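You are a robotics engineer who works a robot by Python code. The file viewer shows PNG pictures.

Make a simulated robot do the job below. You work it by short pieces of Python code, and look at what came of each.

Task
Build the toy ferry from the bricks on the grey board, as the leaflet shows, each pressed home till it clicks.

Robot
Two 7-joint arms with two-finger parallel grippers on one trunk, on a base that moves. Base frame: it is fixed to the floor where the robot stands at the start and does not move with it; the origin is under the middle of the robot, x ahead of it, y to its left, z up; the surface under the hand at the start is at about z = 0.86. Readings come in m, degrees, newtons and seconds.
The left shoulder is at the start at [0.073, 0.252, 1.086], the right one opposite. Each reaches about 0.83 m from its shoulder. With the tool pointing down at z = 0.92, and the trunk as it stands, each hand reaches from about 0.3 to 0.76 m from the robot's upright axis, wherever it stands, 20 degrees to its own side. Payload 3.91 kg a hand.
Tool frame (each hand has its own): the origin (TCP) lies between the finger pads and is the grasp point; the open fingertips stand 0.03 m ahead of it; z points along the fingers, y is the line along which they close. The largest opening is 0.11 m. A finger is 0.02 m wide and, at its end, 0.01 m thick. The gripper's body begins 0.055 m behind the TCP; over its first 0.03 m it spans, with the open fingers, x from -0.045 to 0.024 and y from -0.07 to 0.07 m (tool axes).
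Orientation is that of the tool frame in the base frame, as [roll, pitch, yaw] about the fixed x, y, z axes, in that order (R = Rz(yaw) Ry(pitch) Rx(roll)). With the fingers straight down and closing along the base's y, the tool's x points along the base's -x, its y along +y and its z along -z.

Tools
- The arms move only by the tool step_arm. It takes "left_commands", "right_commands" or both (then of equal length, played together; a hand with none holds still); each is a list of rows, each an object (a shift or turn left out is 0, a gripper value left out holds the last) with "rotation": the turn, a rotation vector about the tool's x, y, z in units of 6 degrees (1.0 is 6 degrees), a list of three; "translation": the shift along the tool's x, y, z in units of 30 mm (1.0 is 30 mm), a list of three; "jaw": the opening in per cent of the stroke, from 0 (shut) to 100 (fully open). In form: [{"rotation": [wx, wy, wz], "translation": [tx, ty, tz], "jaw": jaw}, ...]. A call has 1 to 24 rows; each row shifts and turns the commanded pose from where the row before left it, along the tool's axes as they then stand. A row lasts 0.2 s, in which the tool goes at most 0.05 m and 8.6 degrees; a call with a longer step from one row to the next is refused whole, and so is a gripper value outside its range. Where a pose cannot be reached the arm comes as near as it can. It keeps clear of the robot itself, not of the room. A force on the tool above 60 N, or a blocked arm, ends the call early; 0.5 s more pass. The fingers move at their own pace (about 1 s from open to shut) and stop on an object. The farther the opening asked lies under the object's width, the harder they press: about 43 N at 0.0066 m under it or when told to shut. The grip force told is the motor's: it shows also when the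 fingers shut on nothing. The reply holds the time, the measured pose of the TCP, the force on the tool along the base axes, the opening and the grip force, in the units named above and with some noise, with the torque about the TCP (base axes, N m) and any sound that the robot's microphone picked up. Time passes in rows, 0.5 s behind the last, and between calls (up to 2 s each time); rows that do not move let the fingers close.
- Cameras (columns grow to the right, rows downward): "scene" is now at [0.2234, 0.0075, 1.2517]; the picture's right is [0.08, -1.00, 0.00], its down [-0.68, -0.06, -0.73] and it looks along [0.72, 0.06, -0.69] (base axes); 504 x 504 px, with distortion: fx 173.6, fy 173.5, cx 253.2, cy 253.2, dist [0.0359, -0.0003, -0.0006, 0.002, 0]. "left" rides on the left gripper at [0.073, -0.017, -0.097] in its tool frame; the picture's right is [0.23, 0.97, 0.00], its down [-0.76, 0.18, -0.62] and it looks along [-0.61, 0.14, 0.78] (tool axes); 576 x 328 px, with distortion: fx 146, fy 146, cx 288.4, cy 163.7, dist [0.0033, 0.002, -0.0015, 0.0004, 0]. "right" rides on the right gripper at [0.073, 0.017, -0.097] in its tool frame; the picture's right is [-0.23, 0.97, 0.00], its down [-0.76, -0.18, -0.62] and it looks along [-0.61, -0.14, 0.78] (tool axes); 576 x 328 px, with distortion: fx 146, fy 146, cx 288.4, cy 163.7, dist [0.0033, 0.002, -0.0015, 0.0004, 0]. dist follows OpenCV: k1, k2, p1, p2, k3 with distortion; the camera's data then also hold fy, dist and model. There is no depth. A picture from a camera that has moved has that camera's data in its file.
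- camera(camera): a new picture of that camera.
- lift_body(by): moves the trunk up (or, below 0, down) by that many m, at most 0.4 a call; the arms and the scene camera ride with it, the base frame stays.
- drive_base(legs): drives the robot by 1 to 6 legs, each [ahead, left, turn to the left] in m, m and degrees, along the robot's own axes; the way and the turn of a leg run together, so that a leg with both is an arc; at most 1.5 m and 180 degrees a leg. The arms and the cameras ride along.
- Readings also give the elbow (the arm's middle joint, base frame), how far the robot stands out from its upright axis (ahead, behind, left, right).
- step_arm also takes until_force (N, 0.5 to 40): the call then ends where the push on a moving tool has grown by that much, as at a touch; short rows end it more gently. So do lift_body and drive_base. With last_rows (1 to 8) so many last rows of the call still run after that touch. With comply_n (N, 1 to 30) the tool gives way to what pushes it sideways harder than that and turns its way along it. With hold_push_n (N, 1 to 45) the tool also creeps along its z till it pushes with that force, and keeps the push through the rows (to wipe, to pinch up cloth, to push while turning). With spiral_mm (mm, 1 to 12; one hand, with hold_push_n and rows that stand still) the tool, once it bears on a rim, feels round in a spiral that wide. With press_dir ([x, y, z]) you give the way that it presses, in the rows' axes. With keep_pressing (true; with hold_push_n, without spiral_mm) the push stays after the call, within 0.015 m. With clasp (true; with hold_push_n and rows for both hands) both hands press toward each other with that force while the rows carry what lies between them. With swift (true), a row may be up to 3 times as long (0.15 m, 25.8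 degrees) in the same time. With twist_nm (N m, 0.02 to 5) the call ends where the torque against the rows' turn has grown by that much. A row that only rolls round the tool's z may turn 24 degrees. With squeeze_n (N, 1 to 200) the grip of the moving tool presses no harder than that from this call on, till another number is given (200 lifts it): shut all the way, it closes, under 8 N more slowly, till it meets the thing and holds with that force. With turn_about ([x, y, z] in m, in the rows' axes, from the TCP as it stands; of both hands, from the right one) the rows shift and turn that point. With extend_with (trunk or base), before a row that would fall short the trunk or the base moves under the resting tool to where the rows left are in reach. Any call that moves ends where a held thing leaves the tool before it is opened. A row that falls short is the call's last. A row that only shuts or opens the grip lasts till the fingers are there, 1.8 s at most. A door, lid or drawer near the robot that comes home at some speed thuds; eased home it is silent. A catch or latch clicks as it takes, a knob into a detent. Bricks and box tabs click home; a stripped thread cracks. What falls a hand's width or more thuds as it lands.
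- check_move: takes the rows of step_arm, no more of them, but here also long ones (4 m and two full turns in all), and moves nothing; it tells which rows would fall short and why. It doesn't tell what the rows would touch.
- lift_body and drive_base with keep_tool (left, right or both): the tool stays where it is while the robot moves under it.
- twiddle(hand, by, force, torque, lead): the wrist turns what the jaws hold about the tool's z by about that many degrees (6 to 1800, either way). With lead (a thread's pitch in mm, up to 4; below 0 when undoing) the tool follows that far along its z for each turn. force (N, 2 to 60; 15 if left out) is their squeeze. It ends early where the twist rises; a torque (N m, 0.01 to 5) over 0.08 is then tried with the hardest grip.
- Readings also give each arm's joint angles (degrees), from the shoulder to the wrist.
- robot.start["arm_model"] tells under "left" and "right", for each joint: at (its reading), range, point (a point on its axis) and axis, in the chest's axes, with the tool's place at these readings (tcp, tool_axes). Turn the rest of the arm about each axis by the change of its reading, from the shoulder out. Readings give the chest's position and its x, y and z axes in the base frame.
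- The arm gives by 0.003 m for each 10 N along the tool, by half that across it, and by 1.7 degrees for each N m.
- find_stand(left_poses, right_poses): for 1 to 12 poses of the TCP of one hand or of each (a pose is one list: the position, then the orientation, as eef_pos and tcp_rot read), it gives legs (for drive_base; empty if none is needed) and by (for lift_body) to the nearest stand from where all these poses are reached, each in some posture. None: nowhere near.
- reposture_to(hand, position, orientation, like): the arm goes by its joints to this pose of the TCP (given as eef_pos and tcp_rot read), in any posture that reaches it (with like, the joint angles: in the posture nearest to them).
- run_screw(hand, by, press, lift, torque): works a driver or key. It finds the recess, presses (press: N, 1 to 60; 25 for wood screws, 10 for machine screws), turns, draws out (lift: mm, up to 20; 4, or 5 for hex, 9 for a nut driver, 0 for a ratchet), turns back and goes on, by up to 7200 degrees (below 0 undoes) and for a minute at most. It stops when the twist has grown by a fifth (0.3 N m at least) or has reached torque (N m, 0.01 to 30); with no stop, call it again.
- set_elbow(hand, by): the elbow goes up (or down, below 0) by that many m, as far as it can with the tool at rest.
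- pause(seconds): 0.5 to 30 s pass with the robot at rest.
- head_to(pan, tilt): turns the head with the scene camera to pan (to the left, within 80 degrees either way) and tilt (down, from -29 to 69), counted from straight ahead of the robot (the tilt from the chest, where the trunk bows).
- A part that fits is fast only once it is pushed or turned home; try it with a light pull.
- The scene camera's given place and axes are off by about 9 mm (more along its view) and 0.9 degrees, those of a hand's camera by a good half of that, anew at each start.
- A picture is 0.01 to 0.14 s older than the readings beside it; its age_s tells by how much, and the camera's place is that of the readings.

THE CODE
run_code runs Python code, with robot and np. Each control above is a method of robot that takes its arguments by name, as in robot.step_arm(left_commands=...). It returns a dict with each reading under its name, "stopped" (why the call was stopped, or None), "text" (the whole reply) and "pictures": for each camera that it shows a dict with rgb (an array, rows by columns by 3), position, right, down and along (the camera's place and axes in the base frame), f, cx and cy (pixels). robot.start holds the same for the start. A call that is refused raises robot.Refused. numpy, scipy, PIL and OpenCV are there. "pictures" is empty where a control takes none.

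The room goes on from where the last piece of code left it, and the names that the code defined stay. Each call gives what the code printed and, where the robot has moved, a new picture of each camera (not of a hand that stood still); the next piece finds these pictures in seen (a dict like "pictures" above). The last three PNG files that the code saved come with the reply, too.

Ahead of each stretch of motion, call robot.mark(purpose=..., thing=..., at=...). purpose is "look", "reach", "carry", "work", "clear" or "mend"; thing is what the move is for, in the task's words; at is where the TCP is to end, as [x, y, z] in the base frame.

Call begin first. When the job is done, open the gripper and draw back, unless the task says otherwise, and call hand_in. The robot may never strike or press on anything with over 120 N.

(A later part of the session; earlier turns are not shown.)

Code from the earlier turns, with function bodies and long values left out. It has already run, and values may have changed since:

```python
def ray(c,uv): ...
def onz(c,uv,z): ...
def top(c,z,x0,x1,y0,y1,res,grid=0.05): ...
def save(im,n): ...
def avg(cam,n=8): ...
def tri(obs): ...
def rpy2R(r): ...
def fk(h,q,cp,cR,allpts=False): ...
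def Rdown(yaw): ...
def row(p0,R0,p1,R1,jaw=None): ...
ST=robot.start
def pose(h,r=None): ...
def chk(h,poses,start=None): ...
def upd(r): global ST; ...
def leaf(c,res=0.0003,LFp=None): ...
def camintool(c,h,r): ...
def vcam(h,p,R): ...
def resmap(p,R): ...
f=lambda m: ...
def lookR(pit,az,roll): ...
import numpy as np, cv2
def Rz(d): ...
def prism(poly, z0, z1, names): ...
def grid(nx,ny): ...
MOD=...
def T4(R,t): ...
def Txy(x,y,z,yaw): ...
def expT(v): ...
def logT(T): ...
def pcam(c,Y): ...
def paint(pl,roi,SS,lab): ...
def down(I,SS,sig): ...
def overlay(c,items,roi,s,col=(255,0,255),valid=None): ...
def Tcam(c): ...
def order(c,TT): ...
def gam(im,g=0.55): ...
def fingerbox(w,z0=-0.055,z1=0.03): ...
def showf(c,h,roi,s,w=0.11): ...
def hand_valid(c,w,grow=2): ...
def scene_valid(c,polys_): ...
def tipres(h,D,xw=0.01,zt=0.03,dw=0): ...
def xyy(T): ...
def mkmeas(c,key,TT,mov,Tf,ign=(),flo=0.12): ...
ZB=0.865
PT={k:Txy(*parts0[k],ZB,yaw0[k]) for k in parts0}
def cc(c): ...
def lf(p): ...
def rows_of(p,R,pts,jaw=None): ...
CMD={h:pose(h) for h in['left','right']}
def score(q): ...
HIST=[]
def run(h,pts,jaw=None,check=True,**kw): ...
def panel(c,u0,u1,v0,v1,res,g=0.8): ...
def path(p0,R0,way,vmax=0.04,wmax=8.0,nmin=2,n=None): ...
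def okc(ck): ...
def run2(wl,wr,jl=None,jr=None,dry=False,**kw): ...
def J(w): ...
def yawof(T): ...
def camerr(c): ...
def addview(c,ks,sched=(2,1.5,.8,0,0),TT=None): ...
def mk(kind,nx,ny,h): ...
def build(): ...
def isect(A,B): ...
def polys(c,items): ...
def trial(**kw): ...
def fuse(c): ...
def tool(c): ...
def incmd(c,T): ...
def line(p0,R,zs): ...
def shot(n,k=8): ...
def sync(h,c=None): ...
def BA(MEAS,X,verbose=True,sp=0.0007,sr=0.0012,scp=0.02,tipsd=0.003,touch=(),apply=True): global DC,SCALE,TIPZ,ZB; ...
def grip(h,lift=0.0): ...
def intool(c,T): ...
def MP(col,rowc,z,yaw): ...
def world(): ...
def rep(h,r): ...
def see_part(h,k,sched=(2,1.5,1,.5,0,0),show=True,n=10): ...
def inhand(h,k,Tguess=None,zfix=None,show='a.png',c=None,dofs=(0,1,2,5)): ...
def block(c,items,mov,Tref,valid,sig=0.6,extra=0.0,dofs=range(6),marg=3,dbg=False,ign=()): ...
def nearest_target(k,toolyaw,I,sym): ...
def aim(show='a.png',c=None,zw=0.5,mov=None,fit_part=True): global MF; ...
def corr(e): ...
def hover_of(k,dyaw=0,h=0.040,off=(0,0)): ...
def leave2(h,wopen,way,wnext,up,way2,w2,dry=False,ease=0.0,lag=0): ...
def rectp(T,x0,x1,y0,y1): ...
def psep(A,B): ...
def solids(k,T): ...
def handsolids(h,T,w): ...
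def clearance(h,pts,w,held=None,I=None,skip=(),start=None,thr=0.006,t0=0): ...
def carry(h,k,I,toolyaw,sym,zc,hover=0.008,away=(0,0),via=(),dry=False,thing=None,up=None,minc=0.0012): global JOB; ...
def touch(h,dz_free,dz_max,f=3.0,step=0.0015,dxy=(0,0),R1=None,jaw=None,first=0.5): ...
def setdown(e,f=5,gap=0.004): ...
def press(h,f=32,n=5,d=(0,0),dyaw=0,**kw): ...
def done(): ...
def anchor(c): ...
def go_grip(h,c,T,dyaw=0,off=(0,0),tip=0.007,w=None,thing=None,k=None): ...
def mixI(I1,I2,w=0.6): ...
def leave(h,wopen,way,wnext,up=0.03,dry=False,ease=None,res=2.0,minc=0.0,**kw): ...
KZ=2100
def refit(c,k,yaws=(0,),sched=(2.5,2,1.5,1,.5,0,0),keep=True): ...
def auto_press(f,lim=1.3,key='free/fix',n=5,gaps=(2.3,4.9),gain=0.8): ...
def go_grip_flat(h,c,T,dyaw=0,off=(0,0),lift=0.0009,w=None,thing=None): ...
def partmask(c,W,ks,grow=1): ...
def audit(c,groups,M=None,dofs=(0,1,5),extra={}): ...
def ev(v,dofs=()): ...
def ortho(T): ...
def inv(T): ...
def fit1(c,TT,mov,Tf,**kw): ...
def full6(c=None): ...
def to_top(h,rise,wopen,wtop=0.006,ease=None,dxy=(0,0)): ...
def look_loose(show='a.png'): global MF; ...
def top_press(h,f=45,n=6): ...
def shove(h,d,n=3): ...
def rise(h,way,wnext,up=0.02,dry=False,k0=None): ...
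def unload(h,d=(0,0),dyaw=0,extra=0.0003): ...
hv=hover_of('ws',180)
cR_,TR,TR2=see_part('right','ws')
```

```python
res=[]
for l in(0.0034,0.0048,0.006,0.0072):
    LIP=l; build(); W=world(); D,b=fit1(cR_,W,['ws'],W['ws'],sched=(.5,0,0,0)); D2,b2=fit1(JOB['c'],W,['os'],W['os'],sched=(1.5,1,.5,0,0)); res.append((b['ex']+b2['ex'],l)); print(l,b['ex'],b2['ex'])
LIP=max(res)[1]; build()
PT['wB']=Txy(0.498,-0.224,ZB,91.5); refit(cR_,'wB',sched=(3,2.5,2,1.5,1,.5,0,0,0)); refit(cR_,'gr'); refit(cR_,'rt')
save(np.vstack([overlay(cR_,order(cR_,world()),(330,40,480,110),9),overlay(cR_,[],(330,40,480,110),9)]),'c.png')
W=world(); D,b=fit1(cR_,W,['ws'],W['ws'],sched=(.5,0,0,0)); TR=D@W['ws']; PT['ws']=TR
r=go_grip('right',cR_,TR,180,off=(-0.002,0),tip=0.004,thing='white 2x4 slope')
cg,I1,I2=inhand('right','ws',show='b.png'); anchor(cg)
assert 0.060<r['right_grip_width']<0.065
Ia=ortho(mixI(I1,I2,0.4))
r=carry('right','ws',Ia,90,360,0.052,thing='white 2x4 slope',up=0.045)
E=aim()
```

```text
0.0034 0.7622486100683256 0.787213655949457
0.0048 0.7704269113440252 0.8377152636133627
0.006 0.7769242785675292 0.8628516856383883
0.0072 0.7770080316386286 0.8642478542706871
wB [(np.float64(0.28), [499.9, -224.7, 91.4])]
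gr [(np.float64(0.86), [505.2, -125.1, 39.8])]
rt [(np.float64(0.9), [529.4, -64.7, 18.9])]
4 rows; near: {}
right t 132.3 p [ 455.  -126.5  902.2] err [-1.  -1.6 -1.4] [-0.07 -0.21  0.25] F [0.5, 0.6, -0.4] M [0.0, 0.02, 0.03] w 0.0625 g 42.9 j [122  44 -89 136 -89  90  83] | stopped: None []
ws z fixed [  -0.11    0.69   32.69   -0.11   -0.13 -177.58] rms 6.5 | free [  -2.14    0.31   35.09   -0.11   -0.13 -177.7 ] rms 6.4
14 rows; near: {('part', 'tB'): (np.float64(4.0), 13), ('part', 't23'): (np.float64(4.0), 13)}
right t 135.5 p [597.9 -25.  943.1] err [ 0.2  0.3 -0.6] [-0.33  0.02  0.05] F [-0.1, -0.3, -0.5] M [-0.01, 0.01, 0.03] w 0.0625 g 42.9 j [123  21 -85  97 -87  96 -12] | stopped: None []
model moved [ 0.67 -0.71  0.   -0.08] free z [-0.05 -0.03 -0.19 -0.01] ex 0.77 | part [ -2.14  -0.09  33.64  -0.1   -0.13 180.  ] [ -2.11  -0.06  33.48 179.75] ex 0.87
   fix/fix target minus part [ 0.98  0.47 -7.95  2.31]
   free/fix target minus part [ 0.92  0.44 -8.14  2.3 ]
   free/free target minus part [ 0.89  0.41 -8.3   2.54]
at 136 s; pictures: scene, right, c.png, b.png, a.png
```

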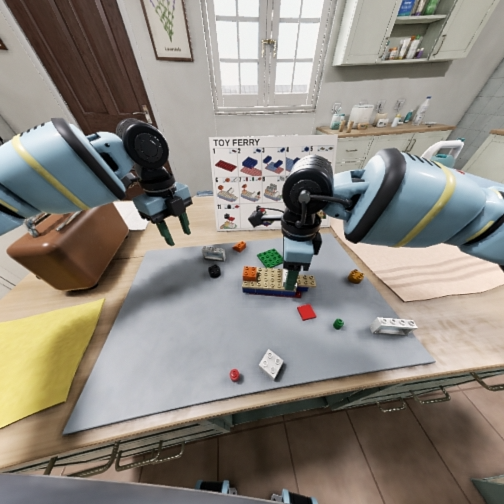

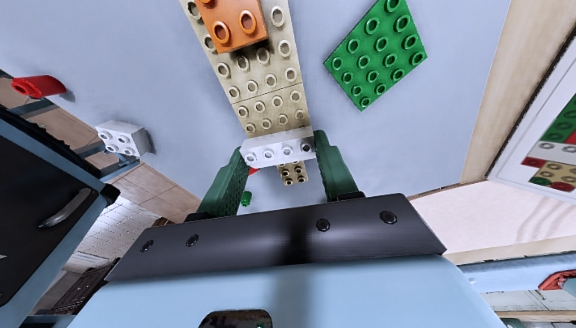

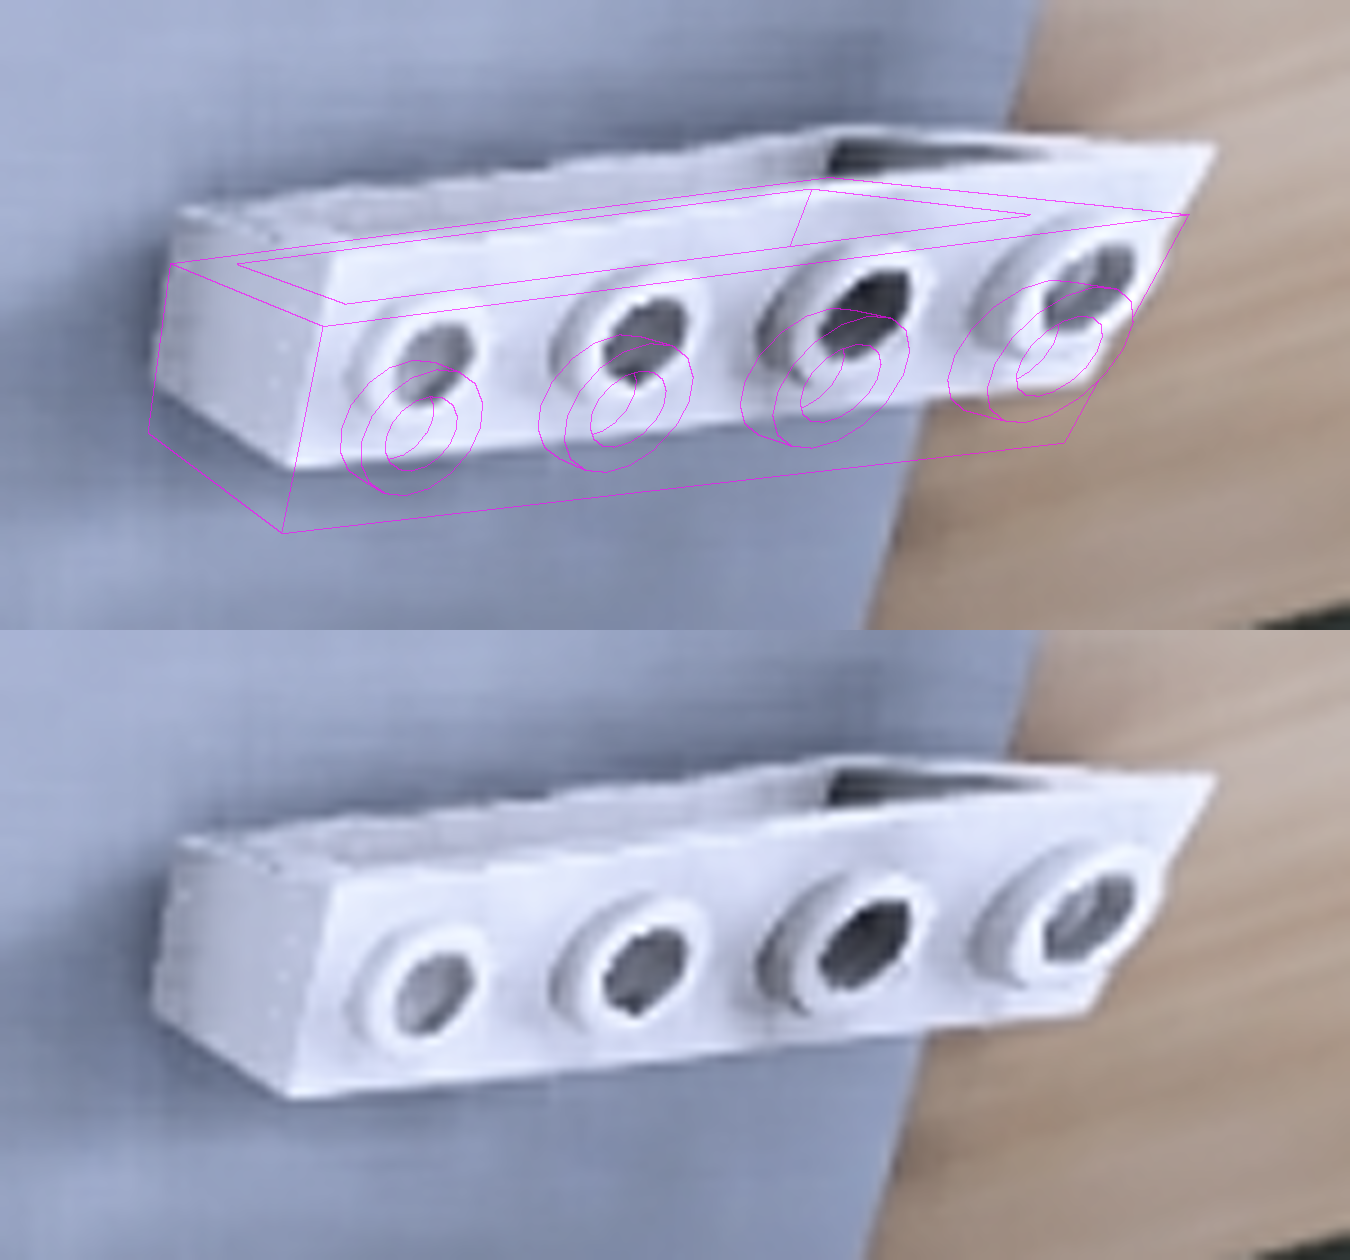

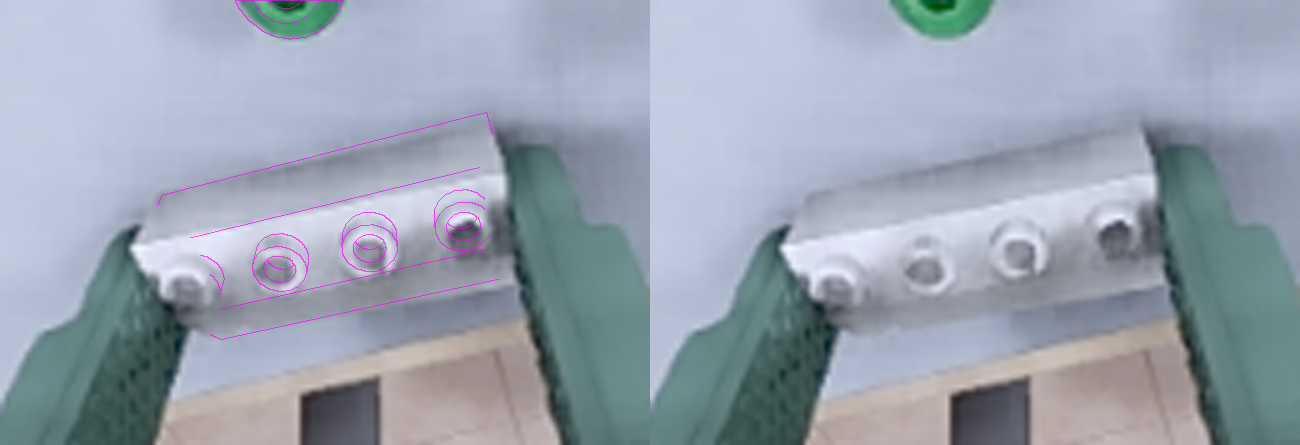

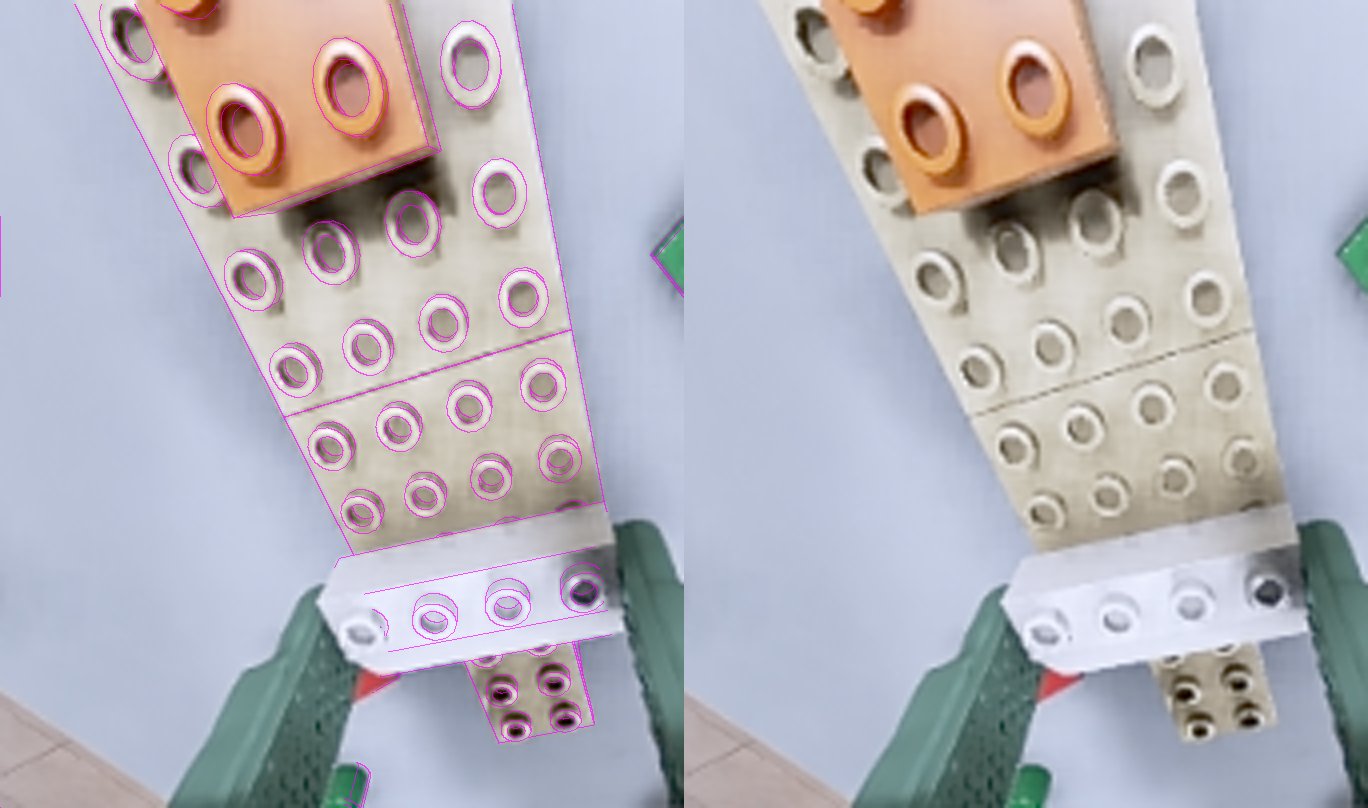

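```python
LIP=0.0064; build()
PT['wB']=Txy(0.5052,-0.2255,ZB,91.4); refit(cR_,'wB')
JOB['I']=ortho(inv(tool(JOB['c']))@JOB['P'])
def best_e(E,key=None):
    e=(E['free/fix']*0.6+E['free/free']*0.4) if key is None else E[key].copy(); return e
def nudge(h,e,up=0.0):
    p,R=CMD[h]; d,R2=corr(e); q=p+[d[0],d[1],up]
    r=upd(robot.step_arm(**{h+'_commands':[row(p,R,q,R2)]})); CMD[h]=(q,R2); HIST.append((h,r['text'])); rep(h,r); return aim()
def seat(e0,f,n=5,tol=0.5,key=None,tf=5):
    h=JOB['h']; E=setdown(e0,f=tf); JOB['click']='click' in ST['text']
    if JOB['click']: print('clicked at the touch'); return True
    for it in range(2):
        e=best_e(E,key)
        if not(2.0<-e[2]<5.4) or np.hypot(*e[:2])>2.0 or abs(e[3])>2: print('NOT PRESSED: look first'); return False
        if np.hypot(*e[:2])+abs(np.radians(e[3]))*MOD[JOB['k']]['a']*500<tol: break
        if it==1 and np.hypot(*e[:2])<tol+0.15: break
        E=nudge(h,e,0.0002)
    r=press(h,f,n); c=shot(h,10); print('over seat by %.1f'%((tool(c)[2,3]-JOB['zseat'])*1e3)); aim(c=c); print('CLICK' if JOB['click'] else 'no click'); return JOB['click']
ok=seat([0.9,0.43,-8.2,2.4],30)
```

```text
wB [(np.float64(0.79), [504.6, -224.1, 90.5])]
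right t 137.2 p [598.5 -24.3 938.9] err [0.  0.6 0. ] [-0.33 -0.1   0.05] F [-0.1, -0.7, -0.9] M [-0.03, -0.03, 0.04] w 0.0625 g 42.4 j [123  21 -85  96 -88  95 -14] | stopped: stopped in row 6 (right hand): the force on the tool changed by as much as was asked; the commanded pose now lies on the row's line, as far along as the tool got []
over seat by 3.3
model moved [-0.23  0.92  0.   -0.44] free z [0.08 0.04 0.31 0.01] ex 0.77 | part [ -2.38  -0.06  33.64  -0.1   -0.13 179.96] [ -1.38   0.25  32.07 179.89] ex 0.85
   fix/fix target minus part [-0.09  0.66 -3.05 -0.46]
   free/fix target minus part [-0.01  0.7  -2.74 -0.45]
   free/free target minus part [-0.32 -0.3  -4.31 -0.38]
right t 138.3 p [598.8 -23.9 935.7] err [ 0.3  1.  -3. ] [-0.03 -0.3  -0.05] F [-1.0, -2.9, 29.0] M [-0.14, 0.18, 0.04] w 0.0625 g 43.3 j [122  21 -85  96 -88  95 -14] | stopped: None ['heard: click']
over seat by -0.4
model moved [ 0.68  0.54  0.   -0.03] free z [-0.   -0.01 -0.05  0.01] ex 0.77 | part [  -2.44   -0.05   33.64   -0.1    -0.13 -179.92] [ -1.17   0.29  31.77 179.92] ex 0.84
   fix/fix target minus part [-0.01  0.75  0.71 -0.54]
   free/fix target minus part [-0.01  0.74  0.66 -0.52]
   free/free target minus part [-0.35 -0.53 -1.22 -0.35]
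CLICK
at 138 s; pictures: scene, right, a.png
```

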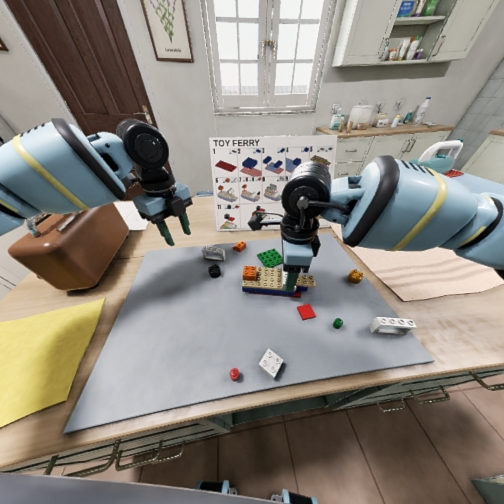

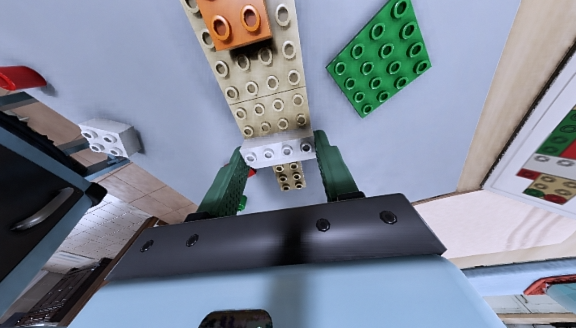

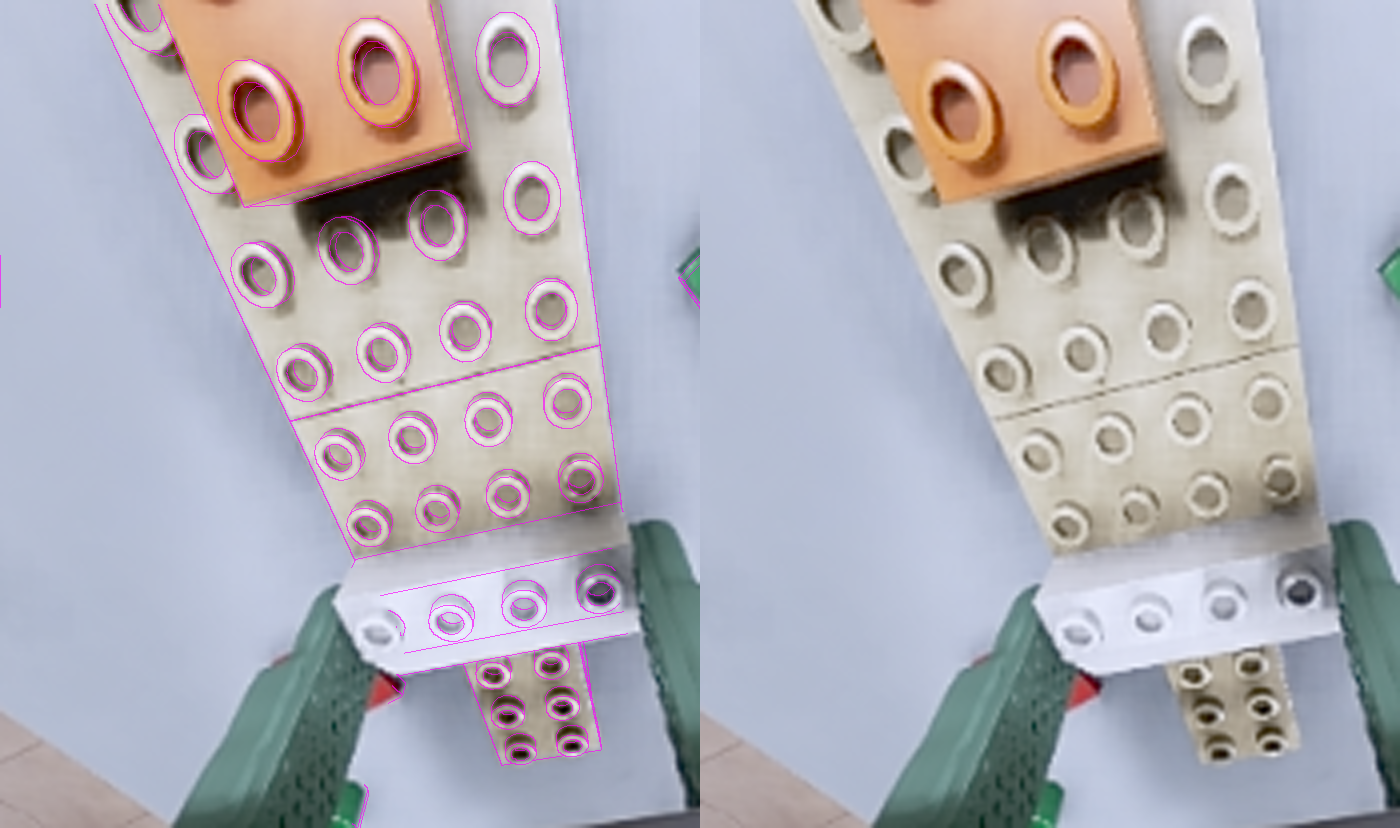

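```python
def leave2(h,wopen,way,wnext,up,way2,w2,dry=False,ease=None,lag=0,res=2.0):
    o='right' if h=='left' else 'left'; p,R=CMD[h]; wa=[(p+[0,0,up],R,0.022)]+way
    if ease is None: ease=max(ST[h+'_ft_force'][2]-res,0)/KZ
    p0=p-[0,0,0.001 if ease else 0]; npre=3 if ease else 1
    n=max(len(path(p0,R,wa)),len(path(*CMD[o],way2))+lag); pts=path(p0,R,wa,n=n); po=[CMD[o]]*lag+path(*CMD[o],way2,n=n-lag)
    k0=next(i for i,(q,_) in enumerate(pts) if q[2]-p[2]>up*0.85)+1; ws=([wopen]*k0+[wnext]*n)[:n]
    c1=clearance(h,pts,ws,thr=0.005); c2=clearance(o,po,w2 or ST[o+'_grip_width'],thr=0.005); print(n,'rows; near:',c1,c2)
    pre=([{'translation':[0,0,-ease/0.03*f]} for f in(0.7,0.3)] if ease else [])+[{'jaw':J(wopen)}]
    a=pre+rows_of(p0,R,pts,[J(w) for w in ws]); b=[{'translation':[0,0,0]}]*len(pre)+rows_of(*CMD[o],po,None if w2 is None else J(w2))
    kw={h+'_commands':a,o+'_commands':b}; ck=robot.check_move(**kw)
    if dry: print(len(a),ck['text']); return
    if not okc(ck): raise RuntimeError(ck['text'])
    if any(v[0]<0 for v in list(c1.values())+list(c2.values())): raise RuntimeError('too near')
    r=upd(robot.step_arm(**kw)); CMD[h]=pts[-1]; CMD[o]=po[-1]; HIST.append(('both',r['text'])); rep(h,r); rep(o,r); return r
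done(); anchor(shot('left',2))
PT['gr']=Txy(*PT['gr'][:3,3],0); PT['rr']=Txy(*PT['rr'][:3,3],0)
hr=hover_of('gr',0); hl=hover_of('os',0,off=(-0.003,0),h=0.042)
robot.mark(purpose='reach',thing='orange 2x2 slope',at=hl[0].tolist())
r=leave2('right',0.076,[(hr[0]+[0.012,0.012,0.018],Rdown(12)),hr],0.034,0.024,[(hl[0]+[-0.006,0.015,0.022],hl[1]),(hl[0],hl[1],0.02)],0.046,lag=3)
cL_,TL,TL2=see_part('left','os')
```

```text
14 rows; near: {('tip', 'ws'): (np.float64(2.4), 2)} {}
right t 142.5 p [ 505.6 -123.9  939.8] err [0.4 1.2 0.2] [-0.1 -0.1  0.3] F [-0.4, -0.2, 0.5] M [-0.04, -0.01, -0.02] w 0.034 g 0.1 j [124  42 -86 125 -84  94  83] | stopped: None []
left t 142.5 p [741.1 114.8 941.6] err [ 2.9 -0.1  0. ] [0.1  0.17 0.18] F [-0.1, -0.2, 0.0] M [0.01, 0.0, -0.03] w 0.0455 g 0.0 j [121  10 -82  55  86 -97 -76] | stopped: None []
os moved [-2.   0.5  0.   0.6] free z [-0.2 -0.5 -1.2  0. ] rms 4.7 4.6 in tool [ 1.11 -3.78 71.47 -0.25 -0.01  0.55] cmd err [ 2.4  0.  -0.1]
at 143 s; pictures: scene, right, left, a.png
```

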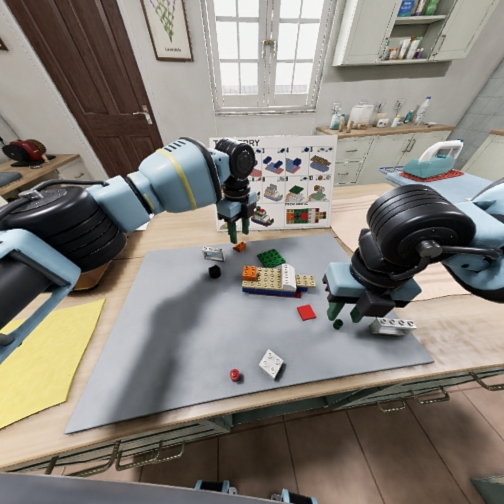

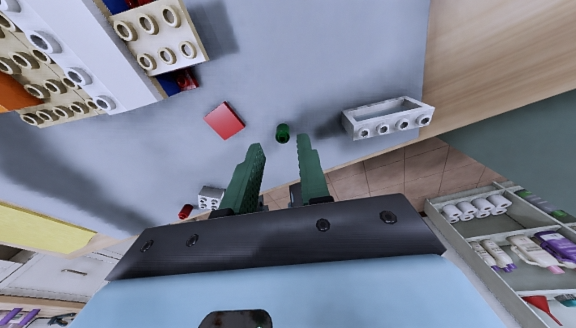

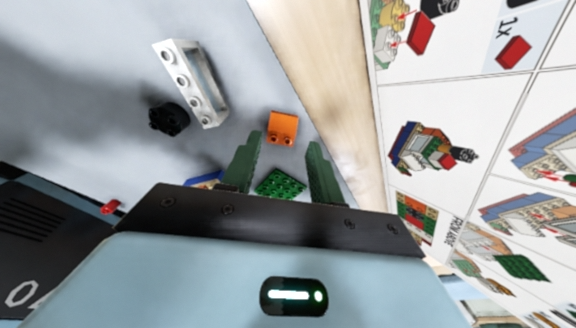

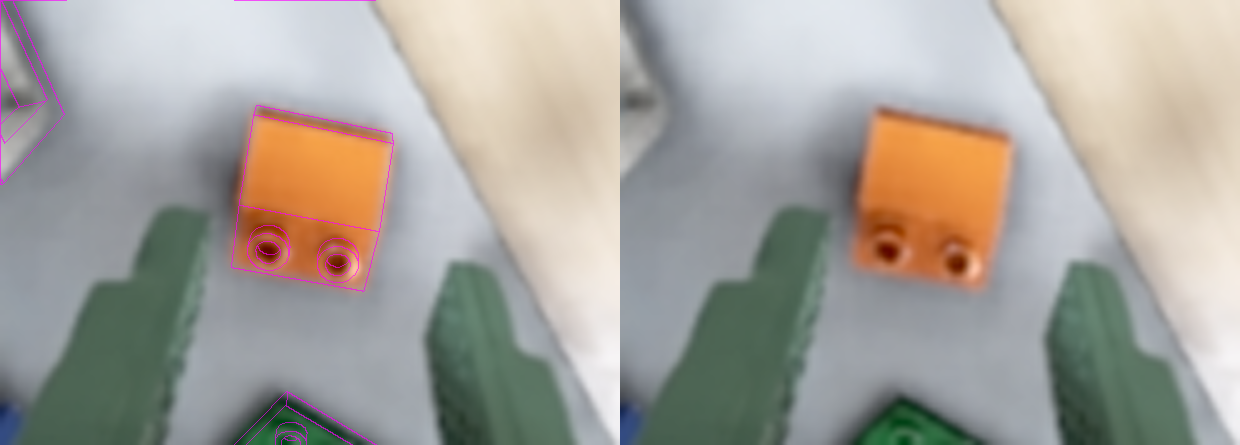

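```python
save(panel(cL_,0.0,0.26,0.19,0.30,0.0002,1),'c.png'); refit(cL_,'wA')
r=go_grip('left',cL_,TL,0,off=(-0.003,0),tip=0.004,thing='orange 2x2 slope')
cg,I1,I2=inhand('left','os',show='b.png'); anchor(cg)
assert 0.028<r['left_grip_width']<0.033
Ia=ortho(mixI(I1,I2,0.3))
r=carry('left','os',Ia,90,360,0.072,thing='orange 2x2 slope',up=0.05)
E=aim()
```

```text
wA [(np.float64(0.77), [683.7, 185.1, 83.5])]
4 rows; near: {}
left t 144.2 p [735.3 116.1 902.7] err [-0.9  0.7 -0.9] [-0.05 -0.09 -0.27] F [0.2, -0.4, 0.0] M [0.0, 0.03, -0.02] w 0.0308 g 43.3 j [118  12 -83  59  84 -94 -74] | stopped: None []
os z fixed [ 2.36  0.08 33.1   0.17 -0.1   0.42] rms 4.3 | free [ 1.68  0.21 34.25  0.17 -0.1   0.39] rms 4.2
8 rows; near: {('part', 'o22'): (np.float64(4.0), 7)}
left t 146.3 p [600.3  69.2 963. ] err [0.  0.8 0.3] [0.1  0.07 0.01] F [1.2, 0.5, 0.4] M [0.03, -0.01, -0.03] w 0.0308 g 42.8 j [ 121   18  -79   94   91 -101  -15] | stopped: None []
model moved [-0.88 -0.29  0.   -0.18] free z [0.02 0.08 0.28 0.05] ex 0.81 | part [ 2.39 -0.12 33.44  0.17 -0.1   0.23] [ 2.25 -0.1  33.68  0.26] ex 0.84
   fix/fix target minus part [-0.82 -0.6  -8.81 -0.02]
   free/fix target minus part [-0.86 -0.52 -8.53  0.03]
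   free/free target minus part [-0.88 -0.38 -8.3   0.01]
at 146 s; pictures: scene, left, c.png, b.png, a.png
```

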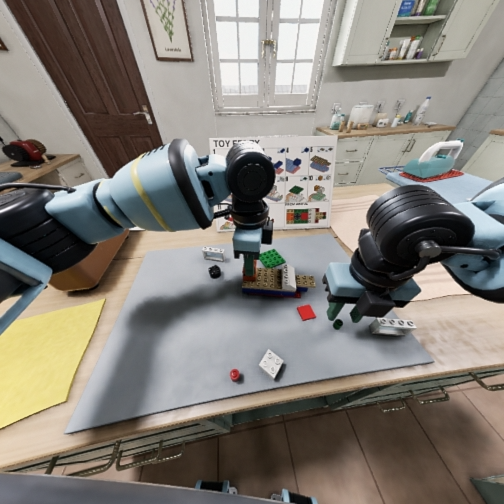

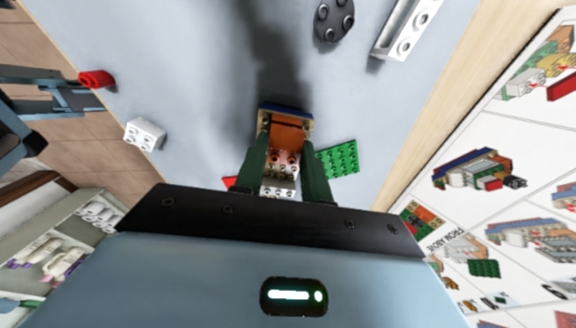

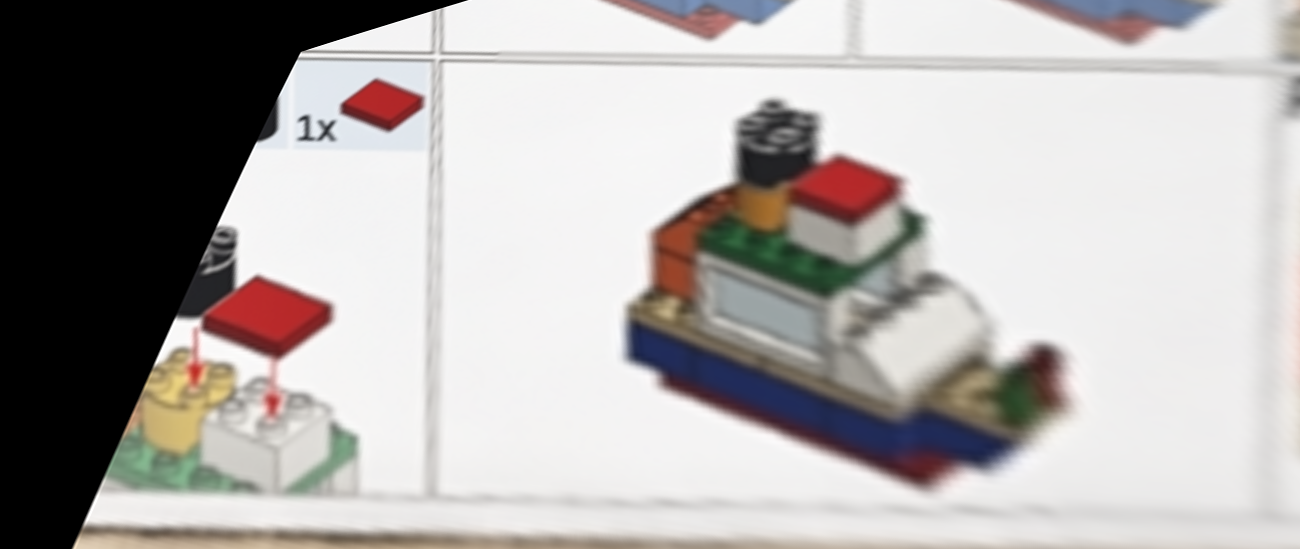

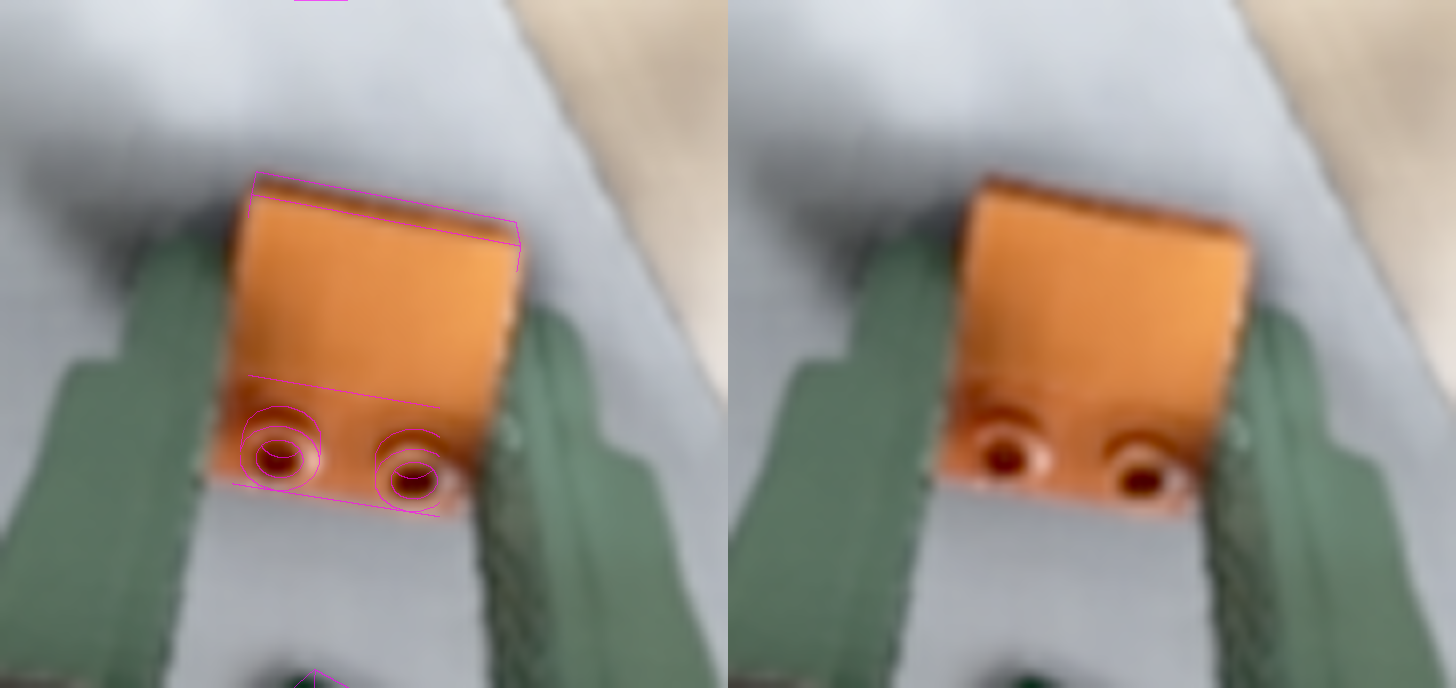

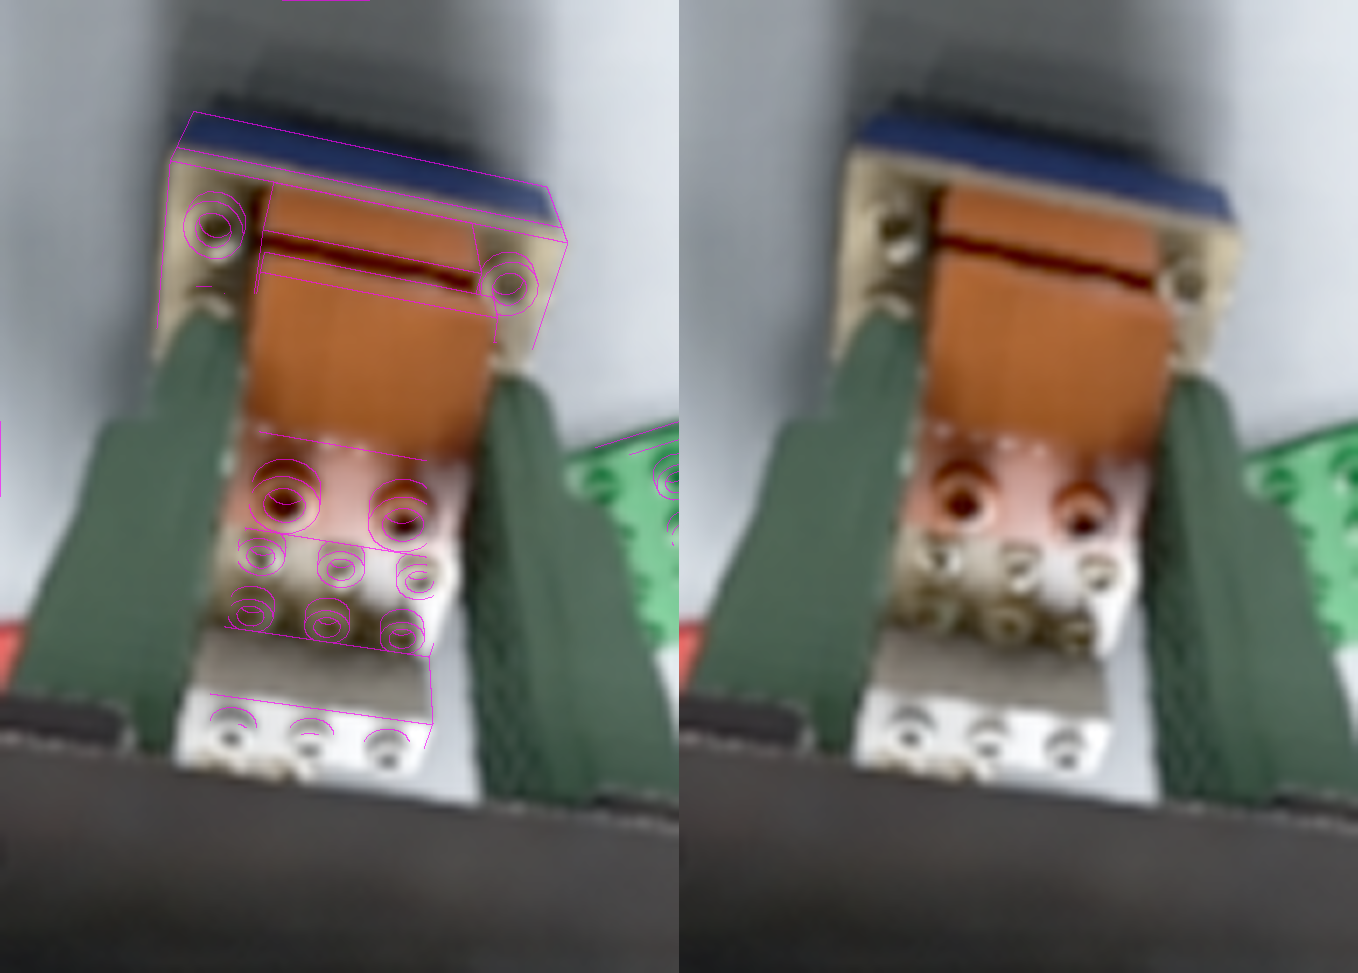

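```python
ok=seat([-0.86,-0.45,-8.4,0.0],19)
```

```text
left t 147.8 p [601.6  66.2 959.5] err [ 2.2 -1.8  0. ] [0.1  0.07 0.01] F [0.5, 0.2, 0.3] M [0.01, -0.03, 0.01] w 0.0308 g 43.1 j [ 120   17  -79   94   90 -101  -15] | stopped: stopped in row 5 (left hand): the force on the tool changed by as much as was asked; the commanded pose now lies on the row's line, as far along as the tool got []
over seat by 4.8
model moved [ 0.6  -1.    0.   -0.03] free z [-0.12  0.46  0.99 -0.  ] ex 0.81 | part [ 2.37 -0.05 33.44  0.17 -0.1   0.23] [ 2.32 -0.05 33.48  0.17] ex 0.85
   fix/fix target minus part [-0.98  0.37 -5.19  0.03]
   free/fix target minus part [-1.1   0.83 -4.2   0.03]
   free/free target minus part [-1.1   0.88 -4.15  0.08]
left t 148.3 p [599.4  68.5 958.9] err [ 1.1 -0.3 -1.1] [ 0.1   0.07 -0.04] F [0.5, -0.2, 0.1] M [0.03, 0.0, -0.03] w 0.0308 g 43.0 j [ 120   18  -79   94   90 -101  -15] | stopped: None []
model moved [-0.56  1.22  0.    0.12] free z [-0.01 -0.01  0.01 -0.01] ex 0.80 | part [ 2.32 -0.04 33.44  0.17 -0.1   0.03] [ 2.34 -0.04 33.41  0.06] ex 0.83
   fix/fix target minus part [ 0.39 -0.29 -4.35  0.29]
   free/fix target minus part [ 0.39 -0.3  -4.34  0.28]
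   free/free target minus part [ 0.39 -0.32 -4.38  0.26]
left t 149.5 p [599.7  69.1 955.5] err [ 1.4  0.3 -4.5] [-0.   -0.23 -0.04] F [-0.3, 1.7, 18.0] M [0.09, 0.1, 0.04] w 0.0308 g 42.8 j [ 120   18  -79   94   90 -100  -15] | stopped: None ['heard: click']
over seat by -0.0
model moved [0.34 0.11 0.   0.09] free z [0.01 0.24 0.52 0.03] ex 0.78 | part [ 2.23 -0.04 33.44  0.17 -0.1   0.5 ] [ 2.88 -0.12 32.52  0.4 ] ex 0.80
   fix/fix target minus part [-0.1  -0.22 -0.36 -0.1 ]
   free/fix target minus part [-0.13  0.01  0.16 -0.07]
   free/free target minus part [-0.06 -0.63 -0.76  0.04]
CLICK
at 150 s; pictures: scene, left, a.png
```

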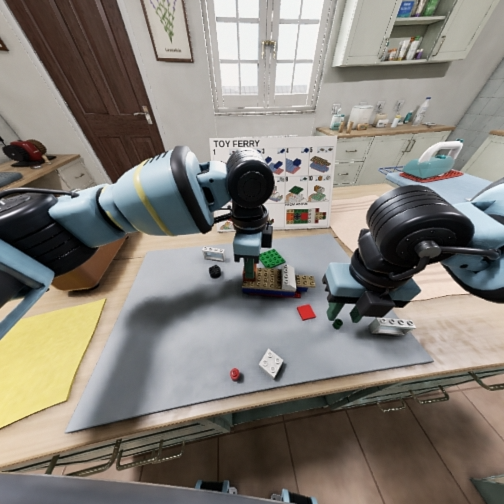

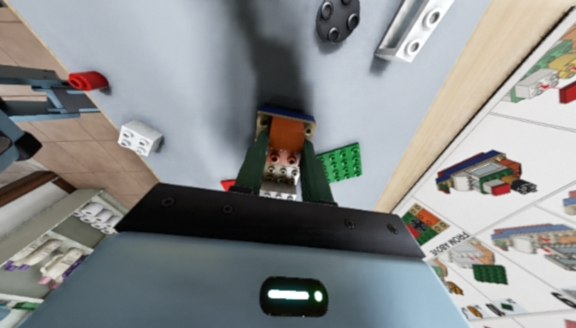

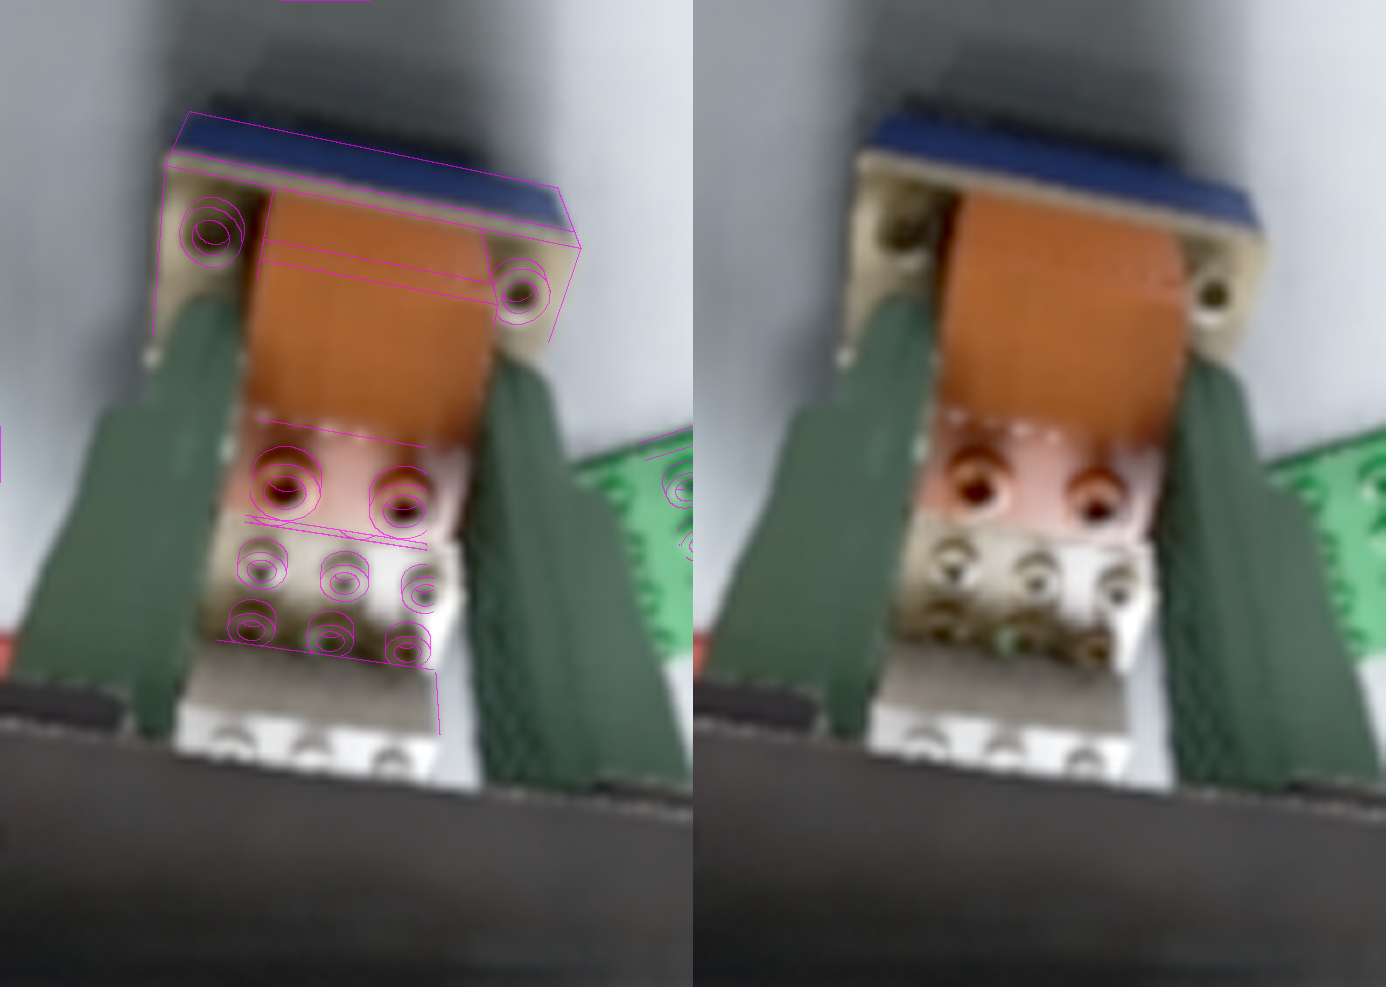

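```python
done(); JOBL=dict(JOB)
_fit1b=fit1
def fit1(c,TT,mov,Tf,**kw):
    if len(mov)==1 and mov[0] in('rr','gr'): kw['dofs']=tuple(d for d in kw.get('dofs',(0,1,5)) if d!=5)
    return _fit1b(c,TT,mov,Tf,**kw)
robot.mark(purpose='work',thing='the ferry, held down at its stern',at=CMD['left'][0].tolist())
r=upd(robot.step_arm(left_commands=[{'translation':[0,0,-0.0045/0.03]}])); rep('left',r)
cR_,TR,TR2=see_part('right','gr')
r=go_grip('right',cR_,TR,0,tip=0.0075,thing='green round 1x1 brick')
cg,I1,I2=inhand('right','gr',show='b.png'); anchor(cg); rep('left',r)
```

```text
left t 150.1 p [599.8  69.1 955.5] err [1.5 0.3 0.5] [-0.   -0.23 -0.04] F [0.4, 1.3, 9.5] M [0.05, 0.0, 0.0] w 0.0308 g 43.4 j [ 120   18  -79   94   90 -100  -15] | stopped: None []
gr moved [-0.6 -0.3  0.   0. ] free z [-1.5  0.5 -2.9  0. ] rms 5.5 5.0 in tool [-0.73  1.21 68.98  0.16  0.2  -0.23] cmd err [-0.1  1.1 -0.6]
4 rows; near: {}
right t 151.9 p [ 505.1 -125.5  907.4] err [ 0.5 -0.1  0.3] [-0.1 -0.2  0.3] F [1.0, -0.6, 0.2] M [0.0, 0.03, 0.01] w 0.0142 g 43.2 j [120  43 -88 126 -89  92  83] | stopped: None []
gr z fixed [-0.06 -1.   37.98  0.17  0.19 -0.23] rms 5.6 | free [-0.75 -0.92 39.12  0.17  0.19 -0.23] rms 5.3
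left t 151.9 p [599.8  69.1 955.5] err [1.5 0.3 0.5] [-0.   -0.23 -0.14] F [-0.2, 0.7, 9.1] M [0.08, -0.01, 0.01] w 0.0308 g 43.1 j [ 120   18  -79   94   90 -100  -15] | stopped: None []
at 152 s; pictures: scene, right, a.png, b.png
```

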